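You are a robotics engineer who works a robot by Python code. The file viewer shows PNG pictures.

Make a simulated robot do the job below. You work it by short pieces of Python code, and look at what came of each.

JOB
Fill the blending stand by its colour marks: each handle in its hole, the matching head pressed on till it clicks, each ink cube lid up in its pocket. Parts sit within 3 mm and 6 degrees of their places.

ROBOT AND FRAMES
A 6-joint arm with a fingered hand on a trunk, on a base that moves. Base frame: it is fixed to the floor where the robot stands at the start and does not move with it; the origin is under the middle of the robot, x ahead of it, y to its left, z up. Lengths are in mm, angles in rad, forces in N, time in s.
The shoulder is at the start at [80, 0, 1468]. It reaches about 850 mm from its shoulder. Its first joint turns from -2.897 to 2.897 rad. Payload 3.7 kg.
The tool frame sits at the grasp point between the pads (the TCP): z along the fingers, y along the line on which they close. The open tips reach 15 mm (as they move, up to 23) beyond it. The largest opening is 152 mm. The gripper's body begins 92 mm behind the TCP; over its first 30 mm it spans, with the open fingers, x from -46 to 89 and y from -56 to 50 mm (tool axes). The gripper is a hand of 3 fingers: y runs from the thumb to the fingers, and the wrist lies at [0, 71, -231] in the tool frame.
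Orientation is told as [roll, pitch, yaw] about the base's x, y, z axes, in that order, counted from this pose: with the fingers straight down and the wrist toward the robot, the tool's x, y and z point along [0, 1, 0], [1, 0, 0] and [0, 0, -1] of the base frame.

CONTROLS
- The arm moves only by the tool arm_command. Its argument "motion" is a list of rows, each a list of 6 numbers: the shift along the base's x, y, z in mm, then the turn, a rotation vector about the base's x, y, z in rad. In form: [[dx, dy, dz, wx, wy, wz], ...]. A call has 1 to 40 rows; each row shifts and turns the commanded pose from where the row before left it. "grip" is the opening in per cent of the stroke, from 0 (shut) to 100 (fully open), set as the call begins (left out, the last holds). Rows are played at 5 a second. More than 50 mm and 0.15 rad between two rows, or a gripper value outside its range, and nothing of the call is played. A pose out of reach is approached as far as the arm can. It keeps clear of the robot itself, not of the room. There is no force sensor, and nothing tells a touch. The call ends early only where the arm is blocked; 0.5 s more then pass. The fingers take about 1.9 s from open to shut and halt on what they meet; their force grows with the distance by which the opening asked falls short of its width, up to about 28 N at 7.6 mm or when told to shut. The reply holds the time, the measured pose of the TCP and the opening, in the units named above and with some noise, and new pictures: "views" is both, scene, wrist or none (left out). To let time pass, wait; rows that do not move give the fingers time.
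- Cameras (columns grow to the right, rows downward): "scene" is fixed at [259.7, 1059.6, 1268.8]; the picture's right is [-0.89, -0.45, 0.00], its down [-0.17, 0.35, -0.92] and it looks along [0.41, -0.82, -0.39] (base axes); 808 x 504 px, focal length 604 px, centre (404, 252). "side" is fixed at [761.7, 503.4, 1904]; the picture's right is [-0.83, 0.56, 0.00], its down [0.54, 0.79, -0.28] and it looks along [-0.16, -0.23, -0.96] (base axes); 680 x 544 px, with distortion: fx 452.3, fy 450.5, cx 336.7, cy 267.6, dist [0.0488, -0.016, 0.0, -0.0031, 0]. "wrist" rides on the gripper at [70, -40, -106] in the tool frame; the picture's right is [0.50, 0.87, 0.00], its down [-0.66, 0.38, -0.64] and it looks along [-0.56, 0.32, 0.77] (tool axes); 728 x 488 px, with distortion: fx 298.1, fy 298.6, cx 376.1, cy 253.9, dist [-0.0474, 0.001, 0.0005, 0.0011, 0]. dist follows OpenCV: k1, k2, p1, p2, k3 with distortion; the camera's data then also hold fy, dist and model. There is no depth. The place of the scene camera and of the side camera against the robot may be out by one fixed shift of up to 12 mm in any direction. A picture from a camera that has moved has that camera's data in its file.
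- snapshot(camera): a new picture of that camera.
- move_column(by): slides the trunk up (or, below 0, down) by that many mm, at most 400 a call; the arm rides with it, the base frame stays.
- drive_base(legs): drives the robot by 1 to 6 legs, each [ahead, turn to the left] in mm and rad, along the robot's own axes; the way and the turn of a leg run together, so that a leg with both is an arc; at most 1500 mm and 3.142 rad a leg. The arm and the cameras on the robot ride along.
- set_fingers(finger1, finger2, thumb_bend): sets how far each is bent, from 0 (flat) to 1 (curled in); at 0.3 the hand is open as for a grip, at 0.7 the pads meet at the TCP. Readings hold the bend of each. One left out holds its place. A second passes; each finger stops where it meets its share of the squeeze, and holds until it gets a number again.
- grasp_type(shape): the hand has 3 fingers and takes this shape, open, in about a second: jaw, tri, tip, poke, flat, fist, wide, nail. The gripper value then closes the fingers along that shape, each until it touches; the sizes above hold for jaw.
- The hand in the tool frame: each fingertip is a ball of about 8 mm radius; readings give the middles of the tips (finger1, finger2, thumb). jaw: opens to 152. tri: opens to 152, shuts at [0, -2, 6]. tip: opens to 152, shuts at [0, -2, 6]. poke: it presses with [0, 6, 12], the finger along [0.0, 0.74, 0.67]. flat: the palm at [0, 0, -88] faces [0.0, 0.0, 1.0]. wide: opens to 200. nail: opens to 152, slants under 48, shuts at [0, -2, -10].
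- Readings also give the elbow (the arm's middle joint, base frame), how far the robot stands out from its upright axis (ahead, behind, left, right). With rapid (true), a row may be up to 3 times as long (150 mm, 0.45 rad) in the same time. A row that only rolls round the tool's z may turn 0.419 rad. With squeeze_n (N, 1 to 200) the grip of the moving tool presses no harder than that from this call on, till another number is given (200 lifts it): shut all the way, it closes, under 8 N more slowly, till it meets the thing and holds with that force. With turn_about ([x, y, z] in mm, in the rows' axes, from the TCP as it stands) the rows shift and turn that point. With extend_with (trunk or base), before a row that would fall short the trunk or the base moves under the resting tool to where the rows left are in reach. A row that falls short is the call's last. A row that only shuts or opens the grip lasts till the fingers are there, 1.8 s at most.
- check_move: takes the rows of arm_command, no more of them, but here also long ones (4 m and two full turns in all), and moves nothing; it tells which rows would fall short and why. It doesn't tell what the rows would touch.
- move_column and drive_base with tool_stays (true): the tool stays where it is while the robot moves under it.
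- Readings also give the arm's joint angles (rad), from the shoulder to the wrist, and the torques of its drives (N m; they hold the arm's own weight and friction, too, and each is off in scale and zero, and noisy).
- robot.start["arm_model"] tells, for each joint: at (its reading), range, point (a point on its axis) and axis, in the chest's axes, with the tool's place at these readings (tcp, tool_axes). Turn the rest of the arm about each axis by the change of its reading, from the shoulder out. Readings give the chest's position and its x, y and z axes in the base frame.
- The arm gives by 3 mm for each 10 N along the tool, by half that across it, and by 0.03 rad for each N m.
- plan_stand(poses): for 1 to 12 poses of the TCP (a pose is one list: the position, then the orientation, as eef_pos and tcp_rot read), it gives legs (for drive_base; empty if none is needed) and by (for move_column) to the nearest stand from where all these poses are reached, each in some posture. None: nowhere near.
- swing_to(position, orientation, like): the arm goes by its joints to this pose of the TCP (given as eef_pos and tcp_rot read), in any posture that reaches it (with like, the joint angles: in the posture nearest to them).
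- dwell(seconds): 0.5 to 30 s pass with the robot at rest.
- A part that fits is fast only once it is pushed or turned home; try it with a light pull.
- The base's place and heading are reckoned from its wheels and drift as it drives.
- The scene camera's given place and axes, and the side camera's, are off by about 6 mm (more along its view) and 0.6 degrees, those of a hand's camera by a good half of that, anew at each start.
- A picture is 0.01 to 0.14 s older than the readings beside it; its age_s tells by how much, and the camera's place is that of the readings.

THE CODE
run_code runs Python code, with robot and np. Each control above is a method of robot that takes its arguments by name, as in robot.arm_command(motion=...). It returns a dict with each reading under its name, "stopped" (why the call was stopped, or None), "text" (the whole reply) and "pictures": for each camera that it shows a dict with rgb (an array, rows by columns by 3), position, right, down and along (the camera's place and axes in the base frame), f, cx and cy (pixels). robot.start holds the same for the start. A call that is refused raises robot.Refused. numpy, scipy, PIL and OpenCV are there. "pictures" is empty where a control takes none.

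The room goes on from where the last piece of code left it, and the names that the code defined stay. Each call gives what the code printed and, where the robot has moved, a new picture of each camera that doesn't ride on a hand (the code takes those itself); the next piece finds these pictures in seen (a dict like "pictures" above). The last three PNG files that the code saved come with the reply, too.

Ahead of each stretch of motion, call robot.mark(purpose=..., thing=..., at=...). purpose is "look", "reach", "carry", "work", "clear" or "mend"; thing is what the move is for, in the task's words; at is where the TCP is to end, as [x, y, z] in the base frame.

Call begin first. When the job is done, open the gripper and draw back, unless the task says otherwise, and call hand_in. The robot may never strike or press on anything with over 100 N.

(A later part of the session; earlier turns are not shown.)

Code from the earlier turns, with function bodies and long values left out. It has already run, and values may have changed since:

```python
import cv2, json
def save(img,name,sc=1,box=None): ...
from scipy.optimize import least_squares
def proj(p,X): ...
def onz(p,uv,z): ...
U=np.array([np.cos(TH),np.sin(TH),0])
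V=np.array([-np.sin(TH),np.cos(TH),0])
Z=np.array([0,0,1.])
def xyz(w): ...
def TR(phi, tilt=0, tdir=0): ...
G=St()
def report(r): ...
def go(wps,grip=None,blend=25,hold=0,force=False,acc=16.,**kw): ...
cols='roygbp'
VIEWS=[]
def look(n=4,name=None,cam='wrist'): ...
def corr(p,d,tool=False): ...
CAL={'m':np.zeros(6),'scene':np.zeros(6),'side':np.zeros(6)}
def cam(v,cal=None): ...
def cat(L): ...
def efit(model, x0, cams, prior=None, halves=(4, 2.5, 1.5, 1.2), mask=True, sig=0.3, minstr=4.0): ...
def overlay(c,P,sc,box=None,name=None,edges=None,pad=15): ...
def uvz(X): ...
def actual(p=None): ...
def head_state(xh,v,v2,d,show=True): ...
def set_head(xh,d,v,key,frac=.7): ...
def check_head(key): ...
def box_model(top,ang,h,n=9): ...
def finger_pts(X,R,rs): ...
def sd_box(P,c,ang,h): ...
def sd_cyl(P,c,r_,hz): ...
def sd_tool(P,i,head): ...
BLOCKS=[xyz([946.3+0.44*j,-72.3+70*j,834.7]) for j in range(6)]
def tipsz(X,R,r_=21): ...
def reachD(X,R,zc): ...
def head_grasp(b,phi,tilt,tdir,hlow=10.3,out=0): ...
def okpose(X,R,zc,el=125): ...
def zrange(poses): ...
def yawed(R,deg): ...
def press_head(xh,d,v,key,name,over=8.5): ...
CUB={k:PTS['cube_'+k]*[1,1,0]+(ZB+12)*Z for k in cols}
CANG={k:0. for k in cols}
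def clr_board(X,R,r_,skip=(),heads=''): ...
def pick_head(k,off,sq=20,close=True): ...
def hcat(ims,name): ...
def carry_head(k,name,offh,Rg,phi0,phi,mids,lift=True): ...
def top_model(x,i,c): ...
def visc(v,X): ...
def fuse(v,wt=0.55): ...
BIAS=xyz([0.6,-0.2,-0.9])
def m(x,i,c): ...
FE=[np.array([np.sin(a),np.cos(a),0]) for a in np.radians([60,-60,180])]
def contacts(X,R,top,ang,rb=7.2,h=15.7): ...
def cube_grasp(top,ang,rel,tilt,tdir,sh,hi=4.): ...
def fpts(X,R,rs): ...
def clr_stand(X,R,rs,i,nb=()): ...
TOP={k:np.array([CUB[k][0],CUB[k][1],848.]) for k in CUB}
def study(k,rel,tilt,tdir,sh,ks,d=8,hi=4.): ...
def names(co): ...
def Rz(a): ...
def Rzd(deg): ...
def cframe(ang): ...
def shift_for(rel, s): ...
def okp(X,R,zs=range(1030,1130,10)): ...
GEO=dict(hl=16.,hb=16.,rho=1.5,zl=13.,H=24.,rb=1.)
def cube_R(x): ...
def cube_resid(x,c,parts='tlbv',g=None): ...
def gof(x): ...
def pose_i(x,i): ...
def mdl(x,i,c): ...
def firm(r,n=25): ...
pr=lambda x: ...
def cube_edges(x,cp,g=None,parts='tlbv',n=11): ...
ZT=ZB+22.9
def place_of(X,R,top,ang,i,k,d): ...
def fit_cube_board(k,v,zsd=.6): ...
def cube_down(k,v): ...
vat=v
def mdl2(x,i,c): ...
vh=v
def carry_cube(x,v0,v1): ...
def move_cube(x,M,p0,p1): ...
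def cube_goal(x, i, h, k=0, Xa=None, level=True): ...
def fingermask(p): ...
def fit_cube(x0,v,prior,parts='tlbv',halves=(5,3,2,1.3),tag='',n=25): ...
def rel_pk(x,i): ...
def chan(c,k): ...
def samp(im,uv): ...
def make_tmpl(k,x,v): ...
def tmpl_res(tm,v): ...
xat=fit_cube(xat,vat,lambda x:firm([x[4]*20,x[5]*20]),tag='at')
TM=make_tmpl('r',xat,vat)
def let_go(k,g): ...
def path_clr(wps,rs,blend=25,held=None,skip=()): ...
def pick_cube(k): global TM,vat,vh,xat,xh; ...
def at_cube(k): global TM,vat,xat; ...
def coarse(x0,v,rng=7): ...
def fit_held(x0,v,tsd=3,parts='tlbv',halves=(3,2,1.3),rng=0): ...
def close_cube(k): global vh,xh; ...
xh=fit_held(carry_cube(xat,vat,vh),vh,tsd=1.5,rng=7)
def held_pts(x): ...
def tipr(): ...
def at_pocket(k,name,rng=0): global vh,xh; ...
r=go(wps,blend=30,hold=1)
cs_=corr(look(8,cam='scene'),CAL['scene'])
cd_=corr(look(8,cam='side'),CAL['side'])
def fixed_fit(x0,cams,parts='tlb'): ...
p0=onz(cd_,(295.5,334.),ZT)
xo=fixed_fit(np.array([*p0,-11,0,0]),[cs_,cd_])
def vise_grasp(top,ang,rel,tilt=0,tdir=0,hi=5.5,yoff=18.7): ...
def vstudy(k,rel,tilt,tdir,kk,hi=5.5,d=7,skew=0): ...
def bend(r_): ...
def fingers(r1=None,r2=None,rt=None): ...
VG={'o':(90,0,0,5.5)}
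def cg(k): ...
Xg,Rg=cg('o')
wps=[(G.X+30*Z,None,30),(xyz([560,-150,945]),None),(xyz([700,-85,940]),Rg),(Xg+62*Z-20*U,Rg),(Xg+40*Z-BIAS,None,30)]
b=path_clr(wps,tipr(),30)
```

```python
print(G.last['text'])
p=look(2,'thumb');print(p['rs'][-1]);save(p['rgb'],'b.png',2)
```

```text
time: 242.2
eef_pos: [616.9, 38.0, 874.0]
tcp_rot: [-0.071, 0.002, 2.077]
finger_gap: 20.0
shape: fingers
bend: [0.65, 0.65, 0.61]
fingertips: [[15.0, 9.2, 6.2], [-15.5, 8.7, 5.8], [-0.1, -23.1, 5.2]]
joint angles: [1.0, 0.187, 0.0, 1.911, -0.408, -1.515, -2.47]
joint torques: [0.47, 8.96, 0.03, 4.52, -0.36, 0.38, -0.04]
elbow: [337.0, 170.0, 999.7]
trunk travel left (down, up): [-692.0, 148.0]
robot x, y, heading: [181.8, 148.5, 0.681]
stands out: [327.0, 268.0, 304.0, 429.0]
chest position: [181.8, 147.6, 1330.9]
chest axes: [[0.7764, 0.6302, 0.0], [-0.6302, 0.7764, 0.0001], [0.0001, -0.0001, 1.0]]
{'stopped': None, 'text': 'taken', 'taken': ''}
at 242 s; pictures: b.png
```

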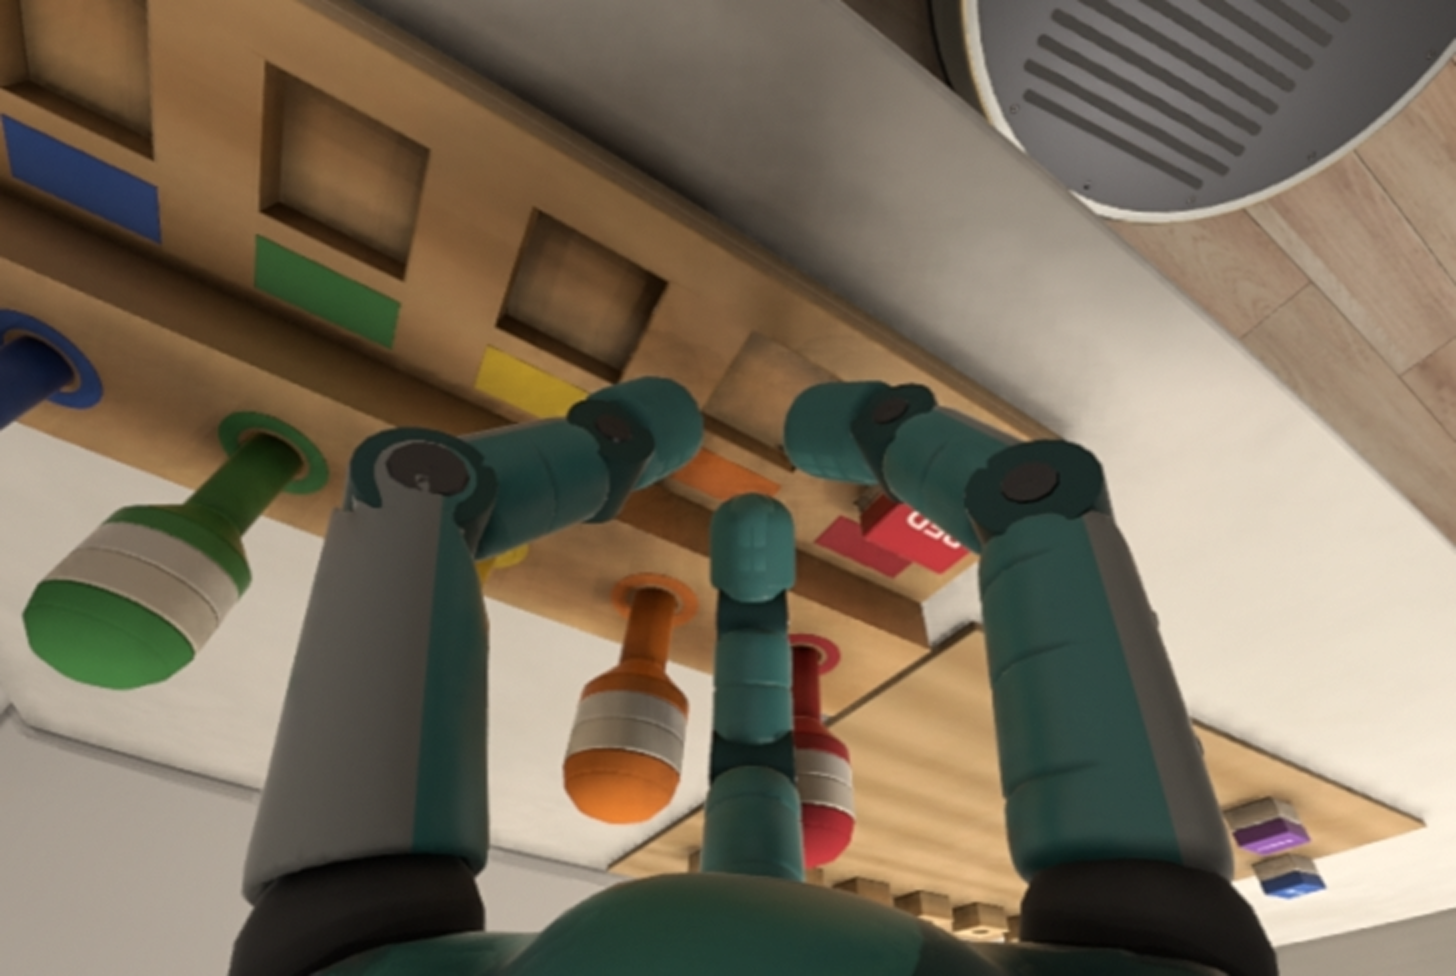

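```python
wps=[(G.X+30*Z,None,30),(xyz([560,-150,940]),TR(95,5,0)),(xyz([700,-88,930]),TR(88,7,0)),(Xg+58*Z-20*U,TR(80,2,0)),(Xg+40*Z-BIAS,Rg,30)]
b=path_clr(wps,[18,18,48],30)
assert min(v_[0] for v_ in b.values())>7
r=go(wps,blend=30,hold=1);print(r['fingertips'],r['bend'],np.round(tipr(),1))
look(4,'hover_cube_o');v=len(VIEWS)-1;fuse(v);save(VIEWS[-1]['rgb'],'b.png',2)
```

```text
13 rows ([], 184) {'step': (19.5, 0), 'tool': (13.2, 0), 'wall': (189.0, 13), 'board': (29.6, 13), 'cubes': (30.9, 0)}
t 245.3 stop None uvz [826.92 -71.11 888.1 ] err [ 1.21 -0.57 -0.6 ] rot err [ 0.04 -0.11 -0.08] gap 46.1 chest z 1330.9
[[15.0, 9.2, 6.2], [-15.5, 8.7, 5.8], [0.2, -49.2, 6.2]] [0.65, 0.65, 0.48] [17.6 17.8 49.2]
at 245 s; pictures: scene, side, b.png
```

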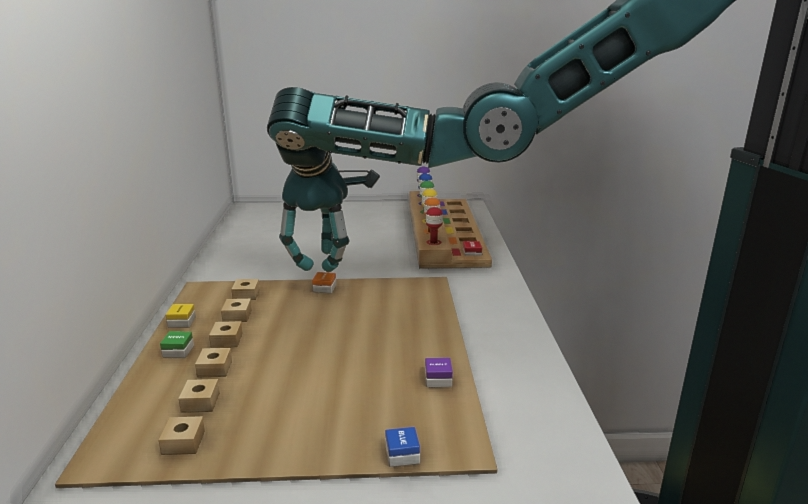

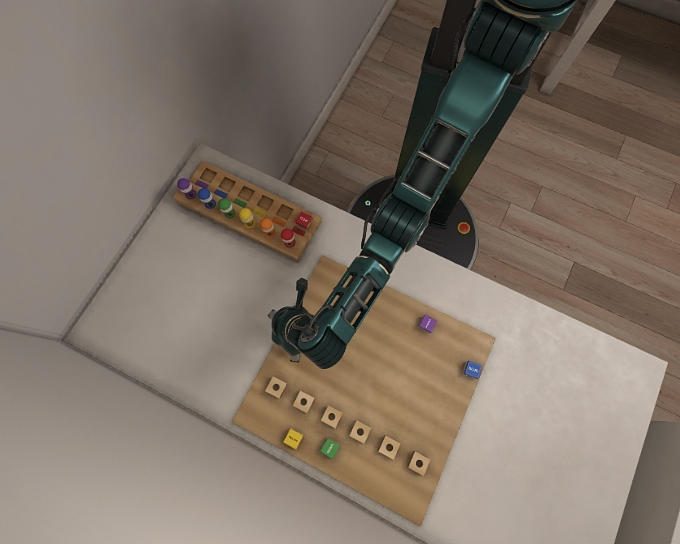

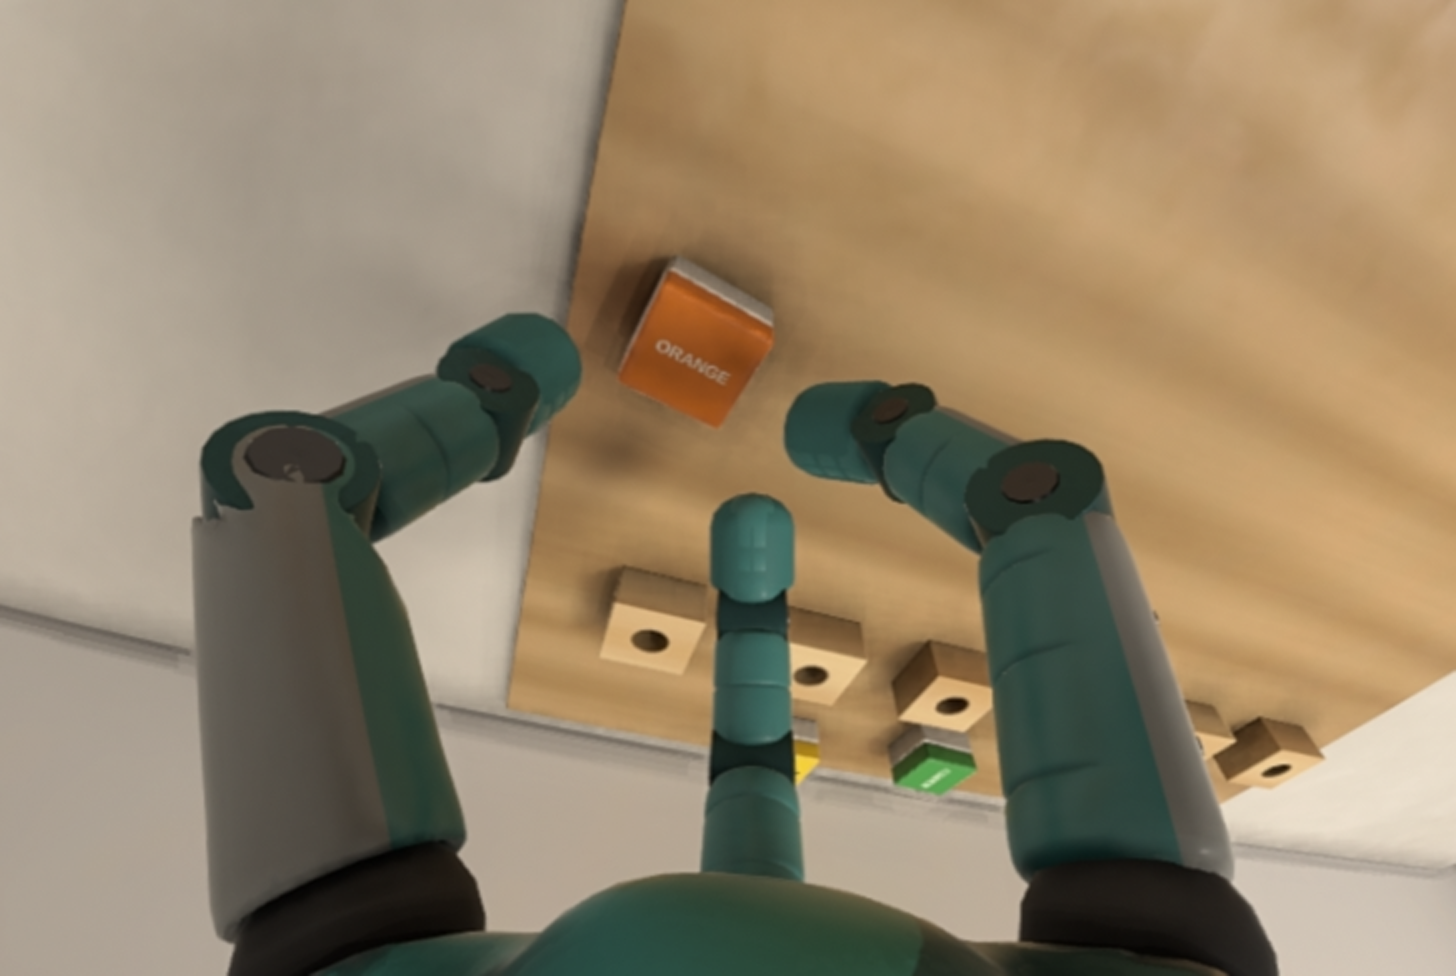

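```python
def vise_state(x,v=None):
    Xa,Ra=actual(VIEWS[vat if v is None else v]);T_=np.array(G.last['fingertips']);P=(Xa+T_@Ra.T-x[:3])@cube_R(x);print('balls in cube frame',P.ravel());return P
def at_cube(k):
    global xat,vat,TM
    look(4,'at_cube_'+k);vat=len(VIEWS)-1;fuse(vat)
    xat=fit_cube(np.array([*TOP[k],CANG[k],0,0]),vat,lambda x:firm([(x[2]-ZT-.4)/.6*2,x[4]*20,x[5]*20]),tag='at');TM=make_tmpl(k,xat,vat)
    return vise_state(xat)
ZT=847.7
def fit_cube_board(k,v,zsd=.6):
    x0=np.array([*TOP[k],CANG[k],0,0]);return fit_cube(x0,v,lambda x:firm([(x[2]-ZT)/zsd*2,x[4]*20,x[5]*20]),tag=k,halves=(7,4,2.5,1.3))
Xg,Rg,Xa=cube_down('o',v);im0=fit_cube.im
assert efit.rms<.35
r=go([(G.X+Xg-Xa,Rg,25)],hold=1)
P=at_cube('o');hcat([im0,fit_cube.im],'a.png')
```

```text
o top [823.3  -88.74 847.23] yaw,tilts [-11.12  -0.01  -0.  ] sd [0.06 0.08 0.19 0.16 0.05 0.05] rms 0.14 {'t0': (25, -0.15), 't1': (25, 0.06), 'l2': (25, -0.02), 'b2': (25, -0.02), 'v1': (6, 0.07), 'v3': (6, 0.72)}
move [  1.05   0.66 -40.53] [ 0.    0.   -0.31]
t 246.4 stop None uvz [827.56 -70.77 849.  ] err [ 0.79 -0.9   0.83] rot err [-0.16 -0.05 -0.23] gap 46.1 chest z 1330.9
at top [823.73 -88.52 847.41] yaw,tilts [-11.3   -0.01  -0.03] sd [0.07 0.1  0.19 0.15 0.05 0.05] rms 0.29 {'t0': (25, -0.18), 't1': (25, -0.01), 'l2': (25, 0.1), 'b2': (25, -0.16), 'v1': (6, 0.14), 'v3': (6, 0.41)}
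balls in cube frame [-15.36  27.49  -6.03  15.15  27.05  -5.67  -0.43 -30.88  -5.91]
at 246 s; pictures: scene, side, a.png
```

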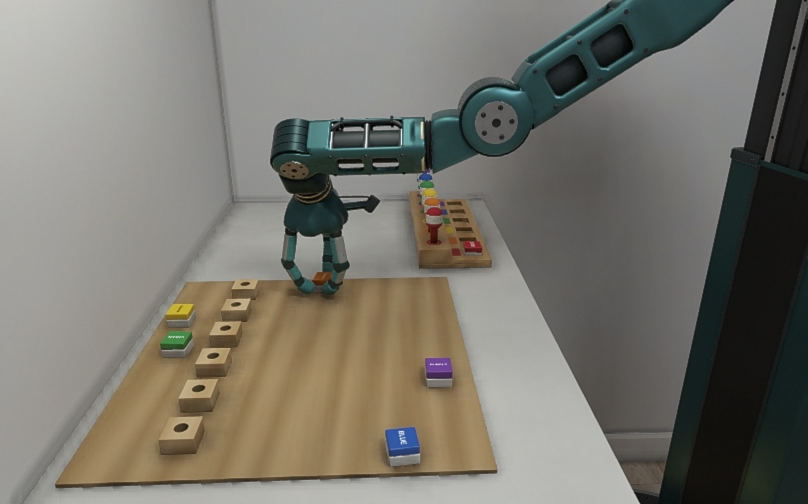

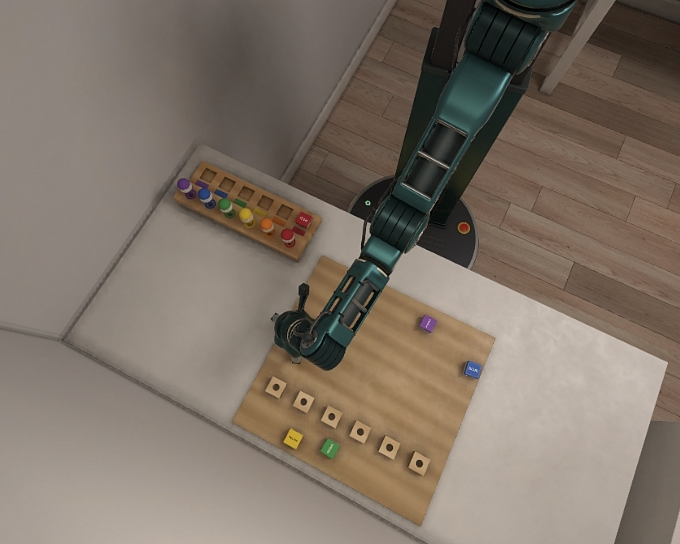

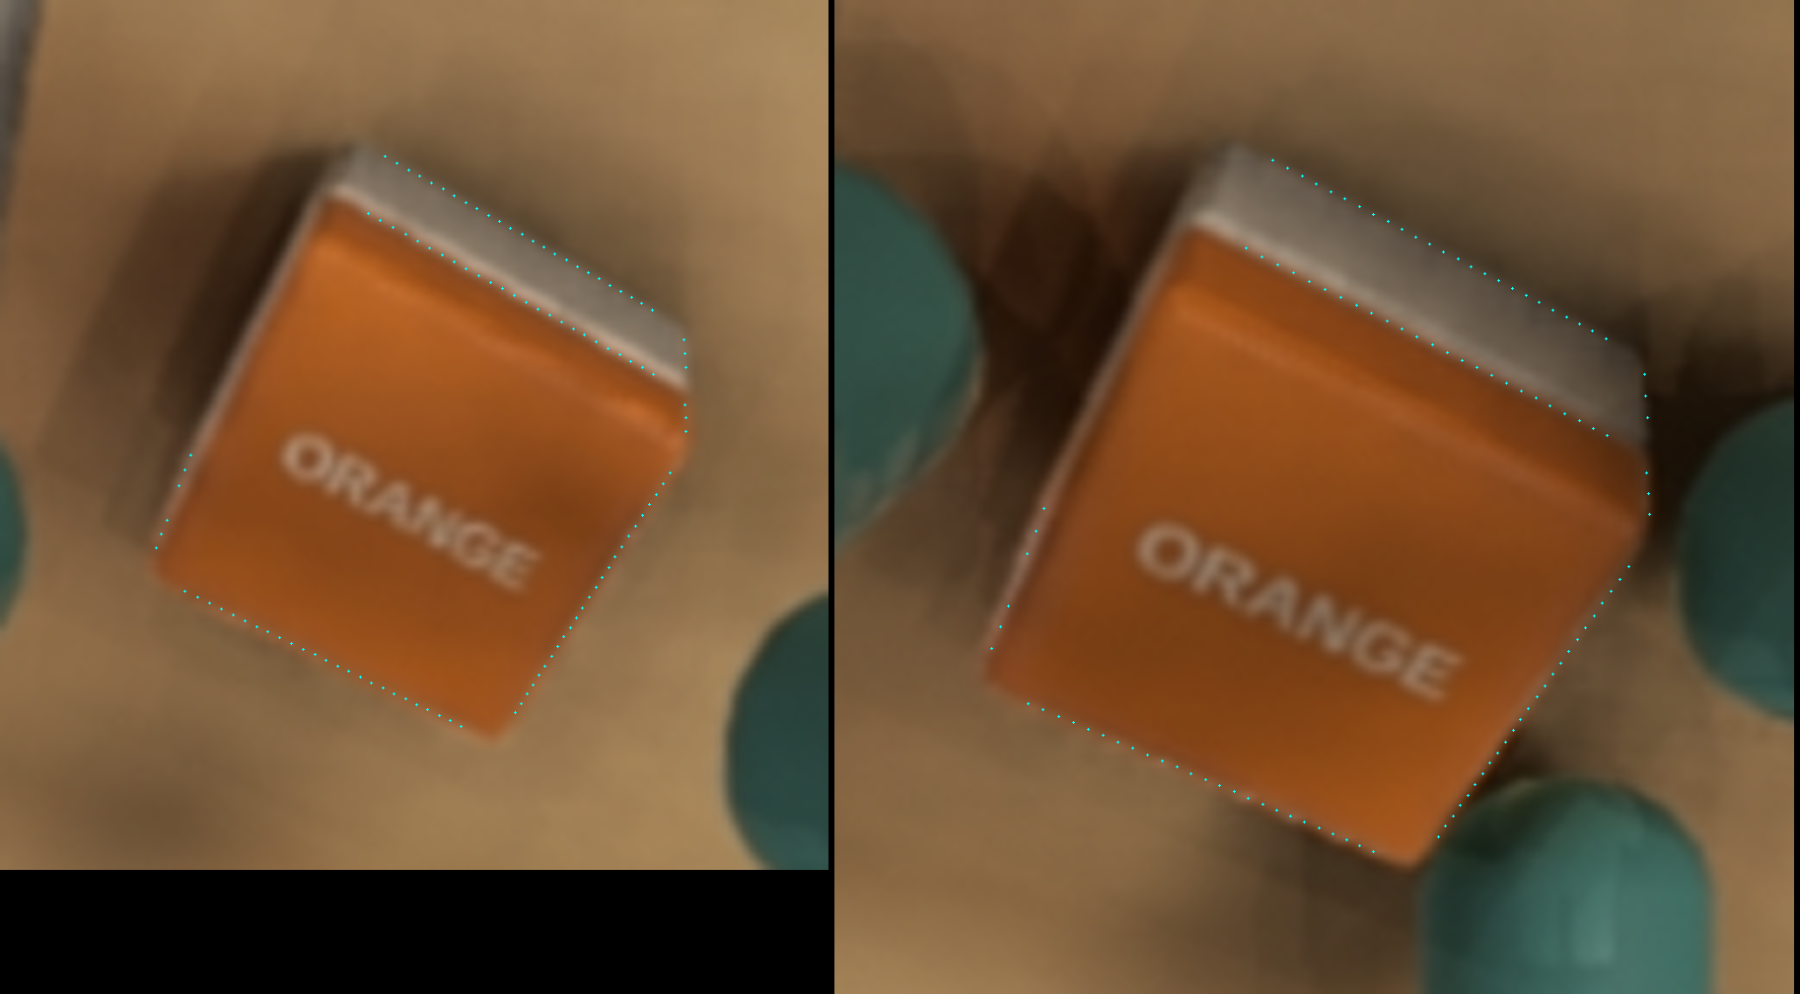

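```python
def settle(n=2):
    r=robot.arm_command(motion=[[0]*6]*n);G.last=r;G.log.append(r);print('t',r['time'],r['fingertips'],np.round(tipr(),1));return r
def held_look(k,name,rng=4):
    global xh,vh
    look(4,name);v=len(VIEWS)-1;fuse(v);xh=fit_held(carry_cube(xat,vat,v),v,tsd=2,rng=rng);vh=v;hcat([fit_cube.im],'a.png');vise_state(xh,vh)
fingers(12,12,33);settle(2);held_look('o','grip_cube_o')
```

```text
t 247.7 stop None uvz [827.38 -70.9  849.5 ] err [ 0.61 -1.03  1.33] rot err [-0.26 -0.14 -0.12] gap 30.6 chest z 1330.9
[[12.8, 7.0, 6.8], [-12.7, 6.3, 5.6], [-0.5, -36.4, 6.7]] [0.66, 0.66, 0.56] [14.6 14.2 36.4]
t 248.2 [[13.4, 7.0, 6.3], [-12.7, 6.3, 5.6], [-0.5, -36.4, 6.7]] [15.1 14.2 36.4]
  coarse 0.73 [1. 4. 0.] 0.0
  held top [824.47 -83.78 847.41] yaw,tilts [-10.99   1.12  -0.36] sd [0.05 0.04 0.1  0.16 0.25 0.14] rms 0.33 {'t0': (25, 0.34), 't1': (9, -0.14), 'l2': (25, 0.15), 'b2': (25, 0.01), 'v1': (1, 0.37), 'v3': (3, -0.21)}
  text rms 0.113 665 in tool [ -0.16 -13.56   0.23]
balls in cube frame [-13.52  20.46  -6.49  12.58  19.7   -5.86   0.25 -22.98  -5.94]
at 248 s; pictures: scene, side, a.png
```

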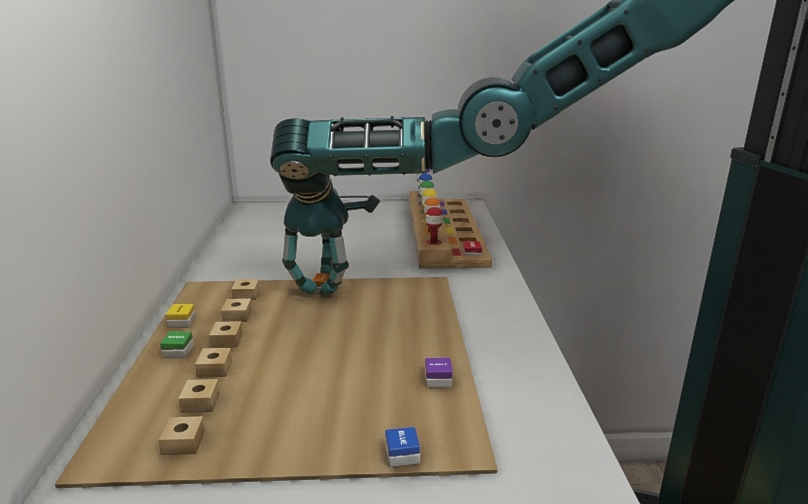

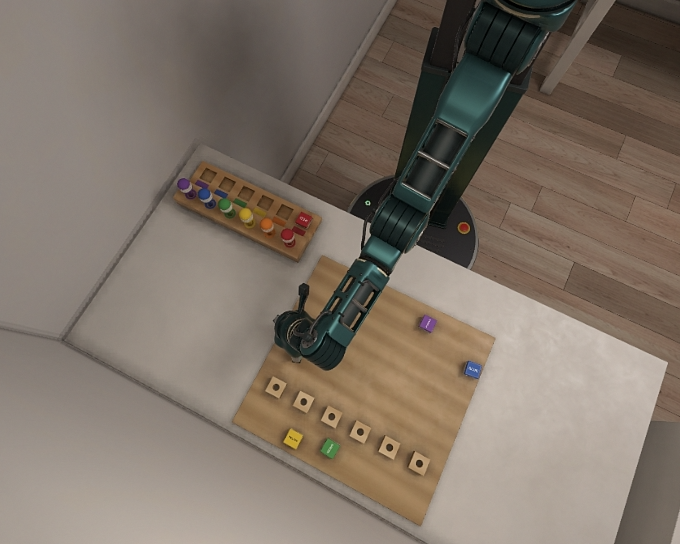

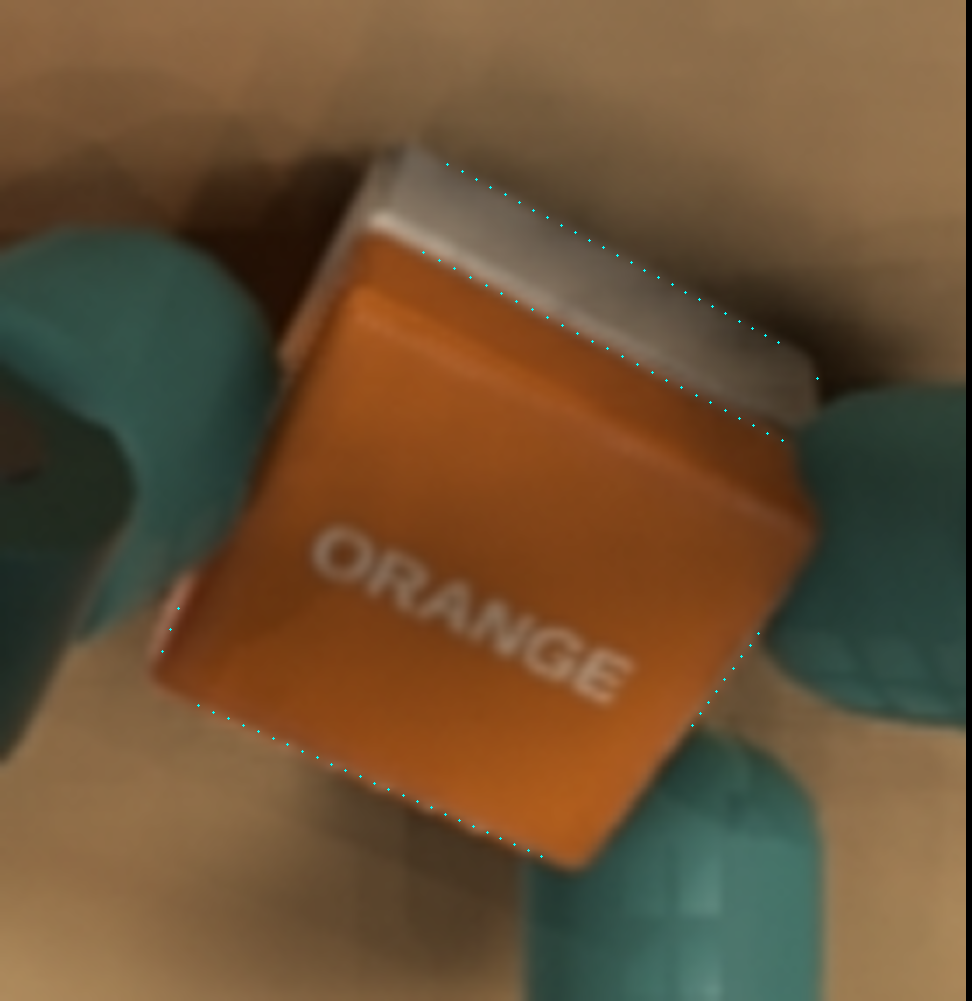

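```python
Xp,Rp=cube_goal(xh,1,12,level=False)
robot.mark(purpose='carry',thing='orange ink cube',at=(Xp-18*Z).tolist())
r=go([(G.X+14*Z,None,8)],hold=0);print(r['fingertips'],r['bend'],np.round(tipr(),1))
look(4,'lift_o');v=len(VIEWS)-1;fuse(v);x=fit_held(carry_cube(xh,vh,v),v,tsd=2,rng=3);vise_state(x,v)
def crop(v,box=(270,170,440,310),sc=5): return cv2.resize(VIEWS[v]['rgb'][box[1]:box[3],box[0]:box[2]],None,fx=sc,fy=sc,interpolation=cv2.INTER_CUBIC)
hcat([crop(vh),crop(v)],'a.png')
```

```text
t 249.2 stop None uvz [826.43 -71.17 863.4 ] err [-0.34 -1.3   1.23] rot err [-0.11 -0.22 -0.12] gap 30.6 chest z 1330.9
[[13.4, 7.0, 6.3], [-12.7, 6.3, 5.6], [-0.5, -36.4, 6.7]] [0.67, 0.67, 0.56] [15.1 14.2 36.4]
  coarse 0.94 [0. 0. 0.] 0.0
  held top [824.85 -83.9  861.15] yaw,tilts [-11.13   1.01  -0.1 ] sd [0.05 0.04 0.1  0.15 0.23 0.12] rms 0.22 {'t0': (25, 0.43), 't1': (9, -0.81), 'l2': (25, 0.1), 'b2': (25, 0.04), 'v1': (1, 0.01), 'v3': (3, -0.21)}
  text rms 0.107 665 in tool [ -0.12 -13.58   0.18]
balls in cube frame [-13.5   20.47  -6.55  12.6   19.77  -5.75   0.39 -22.94  -6.09]
at 249 s; pictures: scene, side, a.png
```

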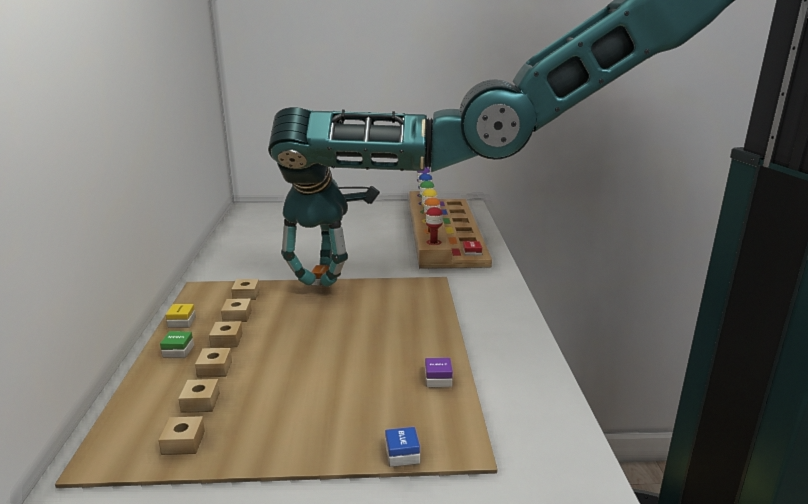

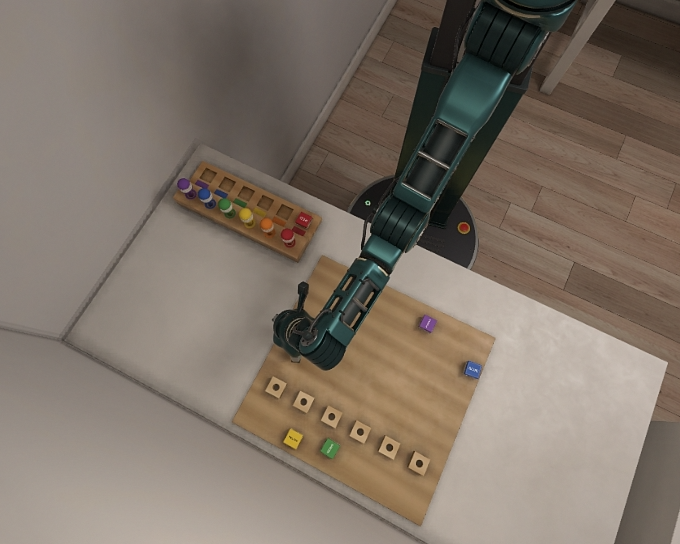

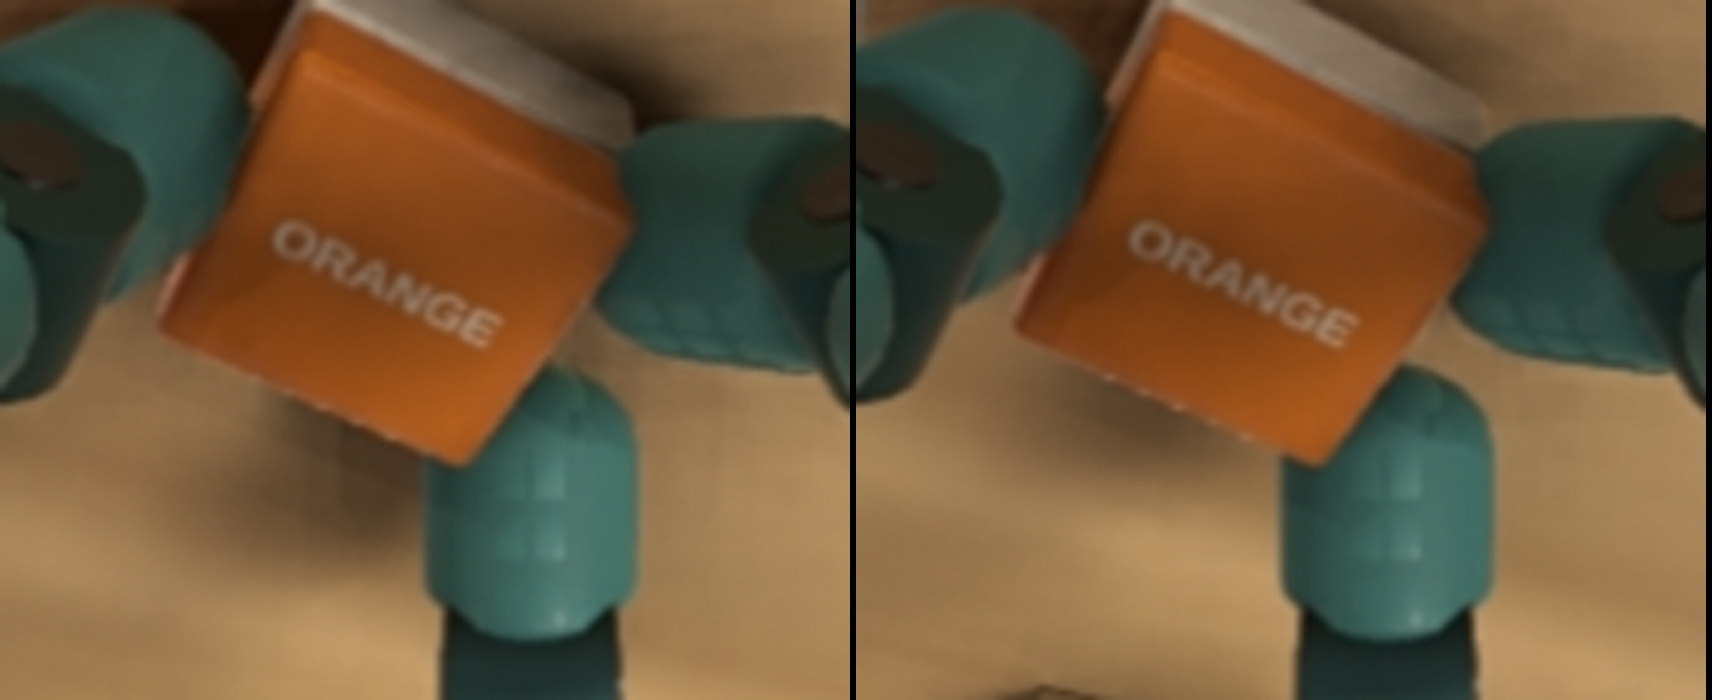

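```python
xh,vh=x,v
Xp,Rp=cube_goal(xh,1,12,level=False)
wps=[(G.X+25*Z,None,30),(xyz([700,-88,930]),TR(88,7,0)),(xyz([560,-140,935]),TR(95,5,0)),(Xp+25*Z+15*V,Rp),(Xp,None,22)]
b=path_clr(wps,tipr(),30,held=held_pts(xh),skip='o')
assert min(v_[0] for v_ in b.values())>7
r=go(wps,blend=30,hold=1);print(r['fingertips'])
x=at_pocket('o','hov_pk_o',rng=3)
```

```text
13 rows ([], 183) {'step': (19.3, 13), 'tool': (9.4, 12), 'wall': (187.5, 0), 'board': (66.1, 0), 'cubes': (16.0, 13), 'held': (18.3, 11)}
t 252.2 stop None uvz [ 561.27 -245.88  874.7 ] err [ 1.81 -0.78  0.98] rot err [0.02 0.08 0.06] gap 30.5 chest z 1330.9
[[13.4, 7.0, 6.3], [-11.9, 6.4, 6.1], [-0.5, -36.4, 6.7]]
locate 111 [-0.65  0.32  0.04  0.24 -0.86 -0.46] n 200 rms 0.24 cmd err [ 1.12 -1.47 -0.24]
  coarse 0.91 [0. 0. 0.] 0.0
  held top [ 560.04 -260.47  874.36] yaw,tilts [-2.64 -1.9  -0.63] sd [0.05 0.06 0.11 0.15 0.23 0.12] rms 0.25 {'t0': (25, 0.09), 't1': (10, 0.22), 'l2': (13, 0.2), 'b2': (25, 0.12), 'v1': (2, 0.22), 'v3': (3, 0.11)}
  text rms 0.177 665 in tool [  0.38 -13.9   -0.92]
slip [-0.51 -0.32  1.09] [-2.01 -3.14 -0.9 ] | rel pocket [ 0.39 -2.27 13.67 -1.88 -1.9  -0.63]
at 252 s; pictures: scene, side, a.png
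```

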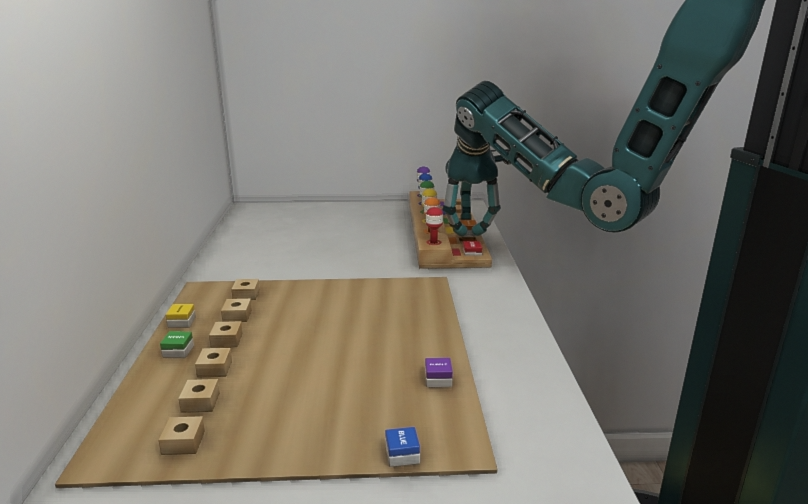

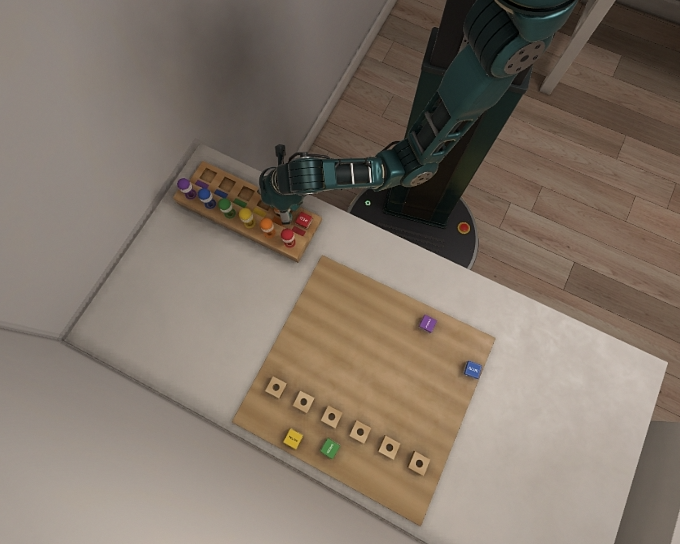

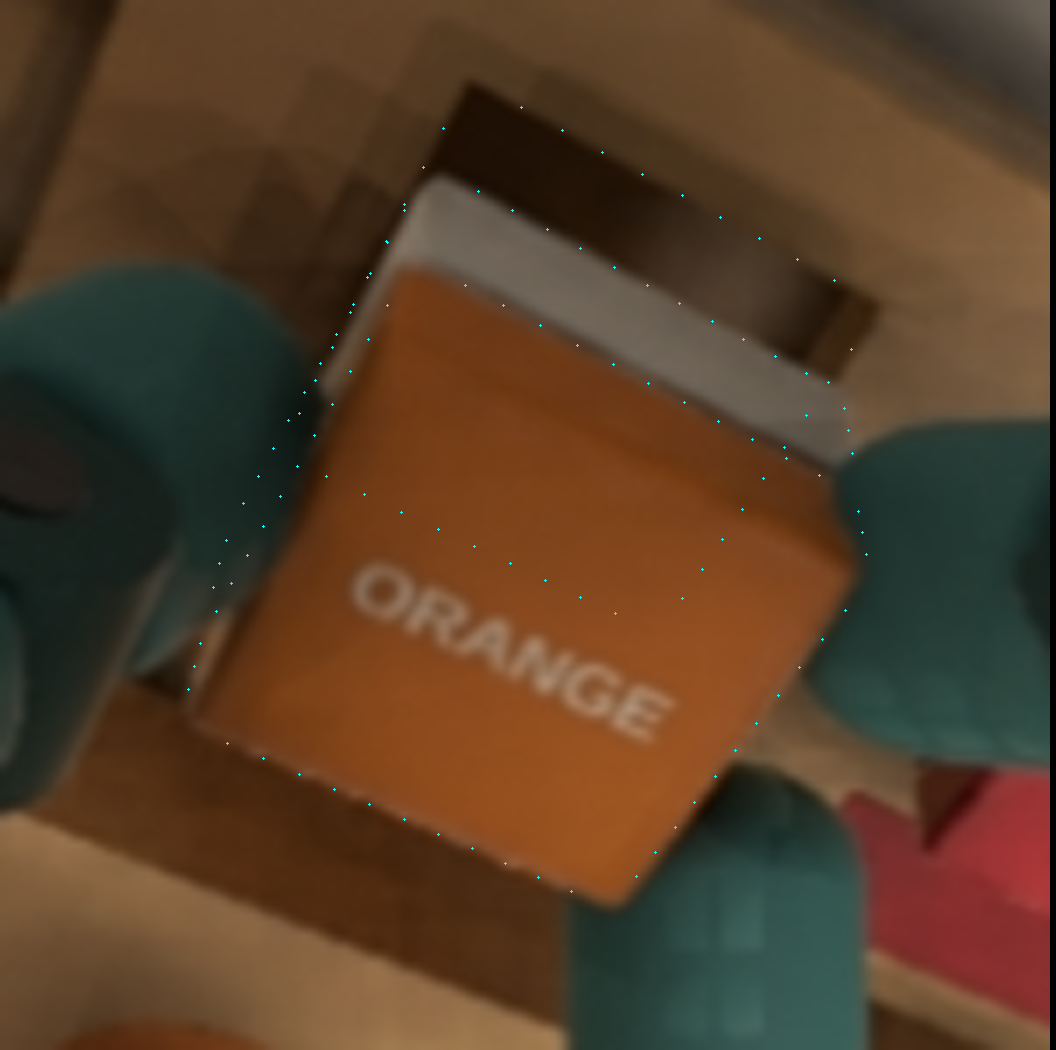

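```python
va,vb=vh-1,vh
def nrm(a): a=a.astype(np.float32);return (a-a.mean())/a.std()
def text_shift(va,vb,x):
    ca=cam(va);uv=proj(ca,x[:3]+TM['P']@cube_R(x).T);A_=chan(VIEWS[va],TM['k']);B_=chan(VIEWS[vb],TM['k']);T=nrm(samp(A_,uv));m=uv.mean(0);d=uv-m
    def res(p):
        I=samp(B_,uv+p[:2]+d*p[2]+d[:,::-1]*[-1,1]*p[3]);Am=np.stack([I,I*0+1,d[:,0],d[:,1],I*d[:,0]],1);return Am@np.linalg.lstsq(Am,T,rcond=None)[0]-T
    s=least_squares(res,np.zeros(4),x_scale=[1,1,.02,.02]);print('text shift px',s.x[:2],'scale %',round(s.x[2]*100,2),'turn deg',round(np.degrees(s.x[3]),2),'rms',round(s.fun.std(),3))
xl=fit_held(carry_cube(x,vb,va),va,tsd=4,rng=0)
text_shift(va,vb,xl)
box=(290,160,420,285);a=crop(va,box,7).astype(float);b=crop(vb,box,7).astype(float)
ga=cv2.GaussianBlur(a,(0,0),4);gb=cv2.GaussianBlur(b,(0,0),4)
gm=lambda g:np.sqrt(sum(cv2.Sobel(np.log(g[...,k]+8),cv2.CV_64F,1,0)**2+cv2.Sobel(np.log(g[...,k]+8),cv2.CV_64F,0,1)**2 for k in range(3)))
ea,eb=gm(ga),gm(gb);o=np.stack([ea,eb,eb],-1);o=np.clip(o/0.25*255,0,255).astype(np.uint8);save(o,'a.png')
hcat([a.astype(np.uint8),b.astype(np.uint8)],'b.png')
```

```text
held top [824.85 -83.9  861.16] yaw,tilts [-11.14   0.99  -0.1 ] sd [0.05 0.04 0.1  0.15 0.23 0.12] rms 0.22 {'t0': (25, 0.43), 't1': (9, -0.8), 'l2': (25, 0.1), 'b2': (25, 0.04), 'v1': (1, 0.0), 'v3': (3, -0.22)}
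  text rms 0.107 665 in tool [ -0.12 -13.58   0.18]
text shift px [-0.29  0.16] scale % -0.4 turn deg 0.11 rms 0.168
at 252 s; pictures: a.png, b.png
```

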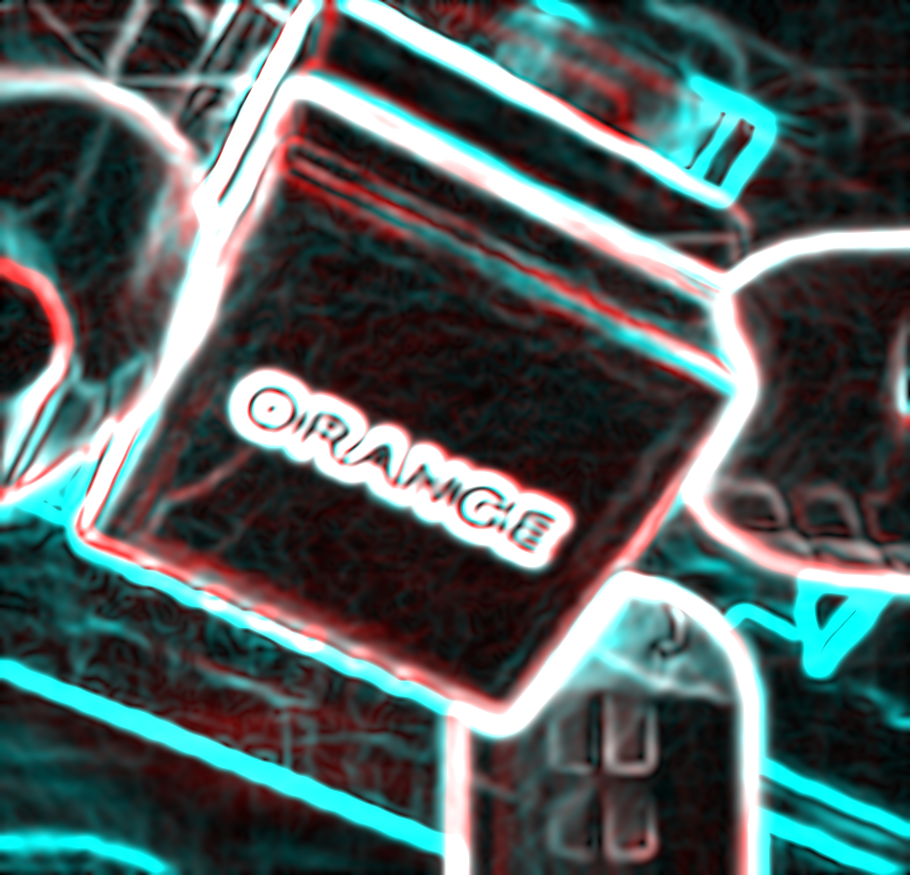

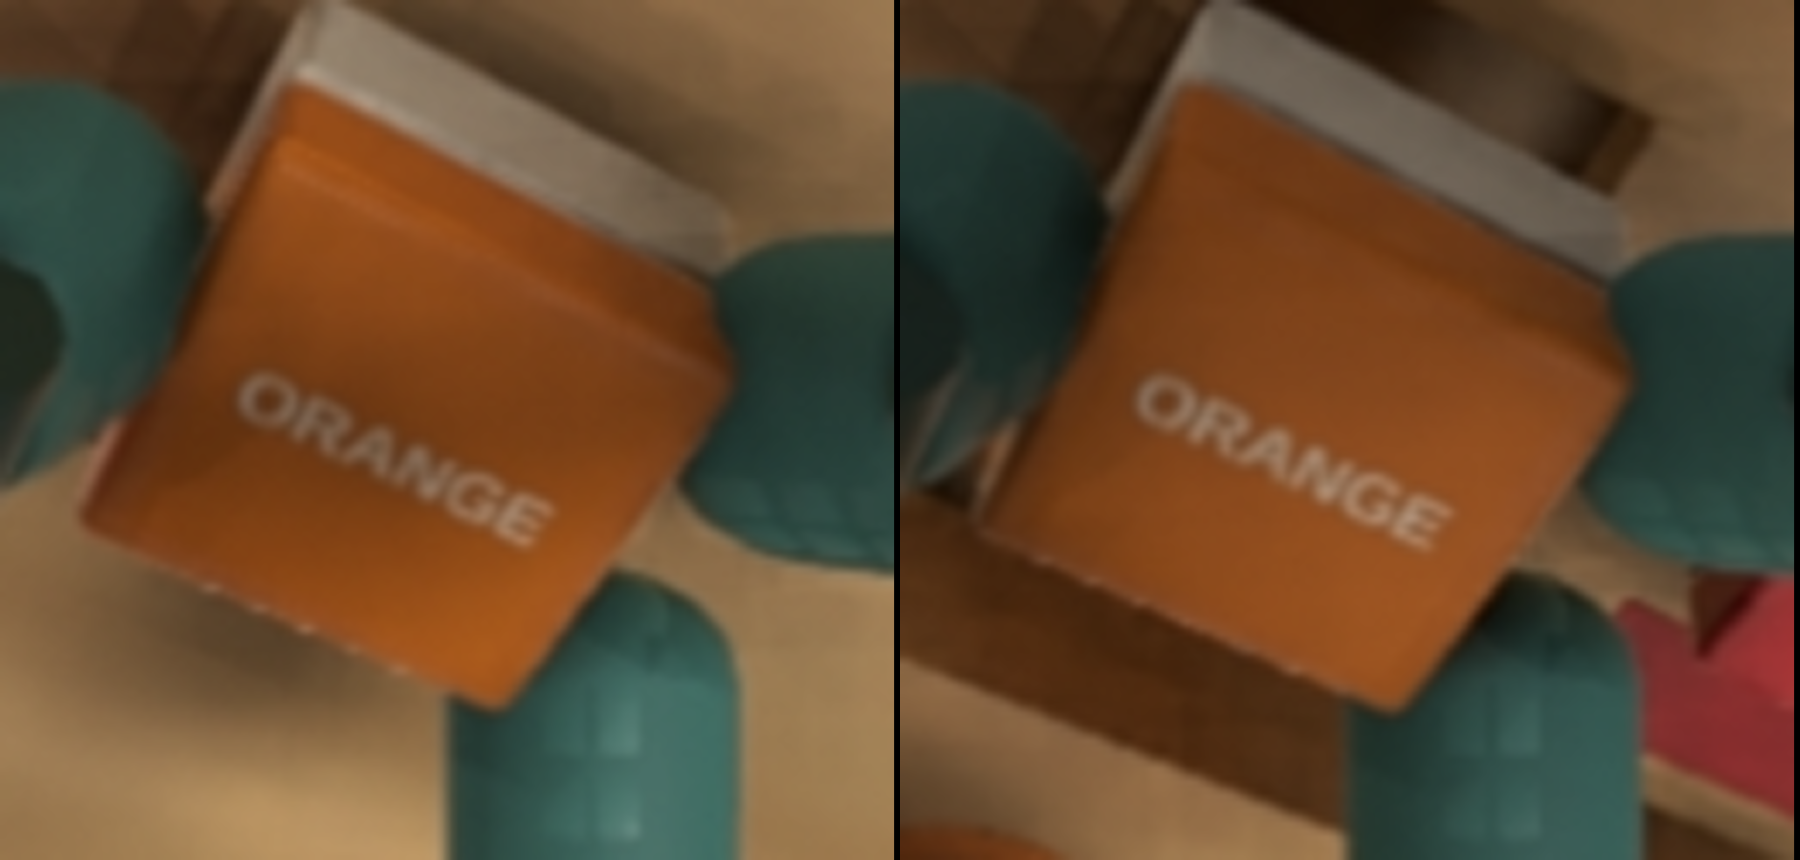

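```python
def cube_edges(x,cp,g=None,parts='tlbv',n=11):
    g=g or GEO;C=cube_R(x);q=(cp-x[:3])@C;L=[];lab=[];ez=np.array([0,0,1.]);qq=q if cube_edges.q is None else cube_edges.q
    def sil(p0,t,half,rho,outw,n):
        s=np.linspace(-half,half,n)[:,None];P=p0+s*t;d=p0-q;d=d-(d@t)*t;nr=np.cross(t,d);nr/=np.linalg.norm(nr);nr*=np.sign(nr@outw);return P+rho*nr,np.tile(t,(n,1))
    E=np.array([[1.,0,0],[0,1,0],[-1,0,0],[0,-1,0]]);near=[qq@e>16 for e in E]
    for k,e in enumerate(E):
        t=np.cross(ez,e)
        if qq@e<13:
            if 't' in parts: L.append(sil(e*(g['hl']-g['rho'])-g['rho']*ez,t,12.5,g['rho'],e+ez,n));lab+=['t%d'%k]*n
        else:
            if 'l' in parts and qq@e>30: L.append(sil(e*(g['hl']-g['rho'])+(g['zl']-g['H']+g['rho'])*ez,t,12.5,g['rho'],e-ez,n));lab+=['l%d'%k]*n
            if 'b' in parts and qq@e>19: L.append(sil(e*(g['hb']-g['rb'])+(g['rb']-g['H'])*ez,t,12.5,g['rb'],e-ez,n));lab+=['b%d'%k]*n
    if 'v' in parts:
        for k in range(4):
            if near[k]!=near[(k+1)%4]:
                e=E[k]+E[(k+1)%4];L.append(sil(e*(g['hl']-g['rho'])-5.5*ez,ez,2.5,g['rho'],e,3));L.append(sil(e*(g['hb']-g['rb'])-18*ez,ez,3,g['rb'],e,3));lab+=['v%d'%k]*6
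    P,Tn=cat(L);cube_edges.lab=np.array(lab);return x[:3]+P@C.T,Tn@C.T
cube_edges.q=None
def fit_held(x0,v,tsd=.3,parts='tlbv',halves=(2.5,1.6,1.2),rng=0,zsd=.25):
    tr=tmpl_res(TM,v);xs=coarse(x0,v,rng) if rng else x0
    pri=lambda x,s=1:firm([(x[4]-x0[4])/tsd*s,(x[5]-x0[5])/tsd*s,(x[2]-x0[2])/zsd*s],60)
    xs=least_squares(lambda x:np.concatenate([tr(x),pri(x,6)]),xs,loss='soft_l1').x
    x=fit_cube(xs,v,lambda x:np.concatenate([tr(x),pri(x,3)]),parts,halves,tag='  held');Xa,Ra=actual(VIEWS[v])
    print('  text rms',round(tr(x).std()*.12,3),len(TM['T']),'in tool',(x[:3]-Xa)@Ra);return x
xat=fit_cube(xat,vat,lambda x:firm([(x[2]-ZT)/.6*2,x[4]*20,x[5]*20]),tag='at',halves=(2.5,1.5,1.2));TM=make_tmpl('o',xat,vat)
x1=fit_held(carry_cube(xat,vat,vat+1),vat+1,rng=6,tsd=.5);x2=fit_held(carry_cube(x1,vat+1,va),va);x3=fit_held(carry_cube(x2,va,vb),vb);print(rel_pk(x3,1));hcat([fit_cube.im],'a.png')
```

```text
at top [823.15 -88.95 848.42] yaw,tilts [-11.31  -0.06  -0.02] sd [0.06 0.05 0.13 0.13 0.05 0.05] rms 0.3 {'t0': (25, -0.68), 't1': (25, 0.32), 'l2': (25, 0.09), 'b2': (25, -0.29), 'b3': (25, 0.13), 'v1': (6, -0.28), 'v3': (6, 0.32)}
  coarse 0.9 [1.  4.5 0. ] 0.0
  held top [823.83 -84.27 848.5 ] yaw,tilts [-11.55   0.23  -0.12] sd [0.03 0.02 0.06 0.08 0.09 0.1 ] rms 0.24 {'t0': (25, -0.17), 't1': (9, 0.42), 'l2': (25, 0.06), 'b2': (25, -0.13), 'b3': (13, 0.03), 'v1': (1, -0.36), 'v3': (3, 0.61)}
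  text rms 0.115 652 in tool [  0.38 -14.16  -0.85]
  held top [824.21 -84.39 862.23] yaw,tilts [-11.5    0.33  -0.23] sd [0.03 0.02 0.06 0.07 0.07 0.07] rms 0.21 {'t0': (25, 0.01), 't1': (9, -0.28), 'l2': (25, 0.01), 'b2': (25, 0.02), 'b3': (14, 0.0), 'v1': (1, -0.62), 'v3': (2, 0.83)}
  text rms 0.108 652 in tool [  0.41 -14.18  -0.9 ]
  held top [ 560.23 -260.81  874.33] yaw,tilts [-1.11  0.54  0.02] sd [0.03 0.03 0.06 0.09 0.08 0.07] rms 0.19 {'t0': (25, 0.06), 't1': (10, 0.51), 'l2': (8, 0.27), 'b2': (25, 0.12), 'b3': (13, -0.07), 'v1': (2, 0.19), 'v3': (3, 0.49)}
  text rms 0.173 652 in tool [  0.19 -14.24  -0.89]
[ 0.3  -1.63 13.63 -0.35  0.54  0.02]
at 252 s; pictures: a.png
```

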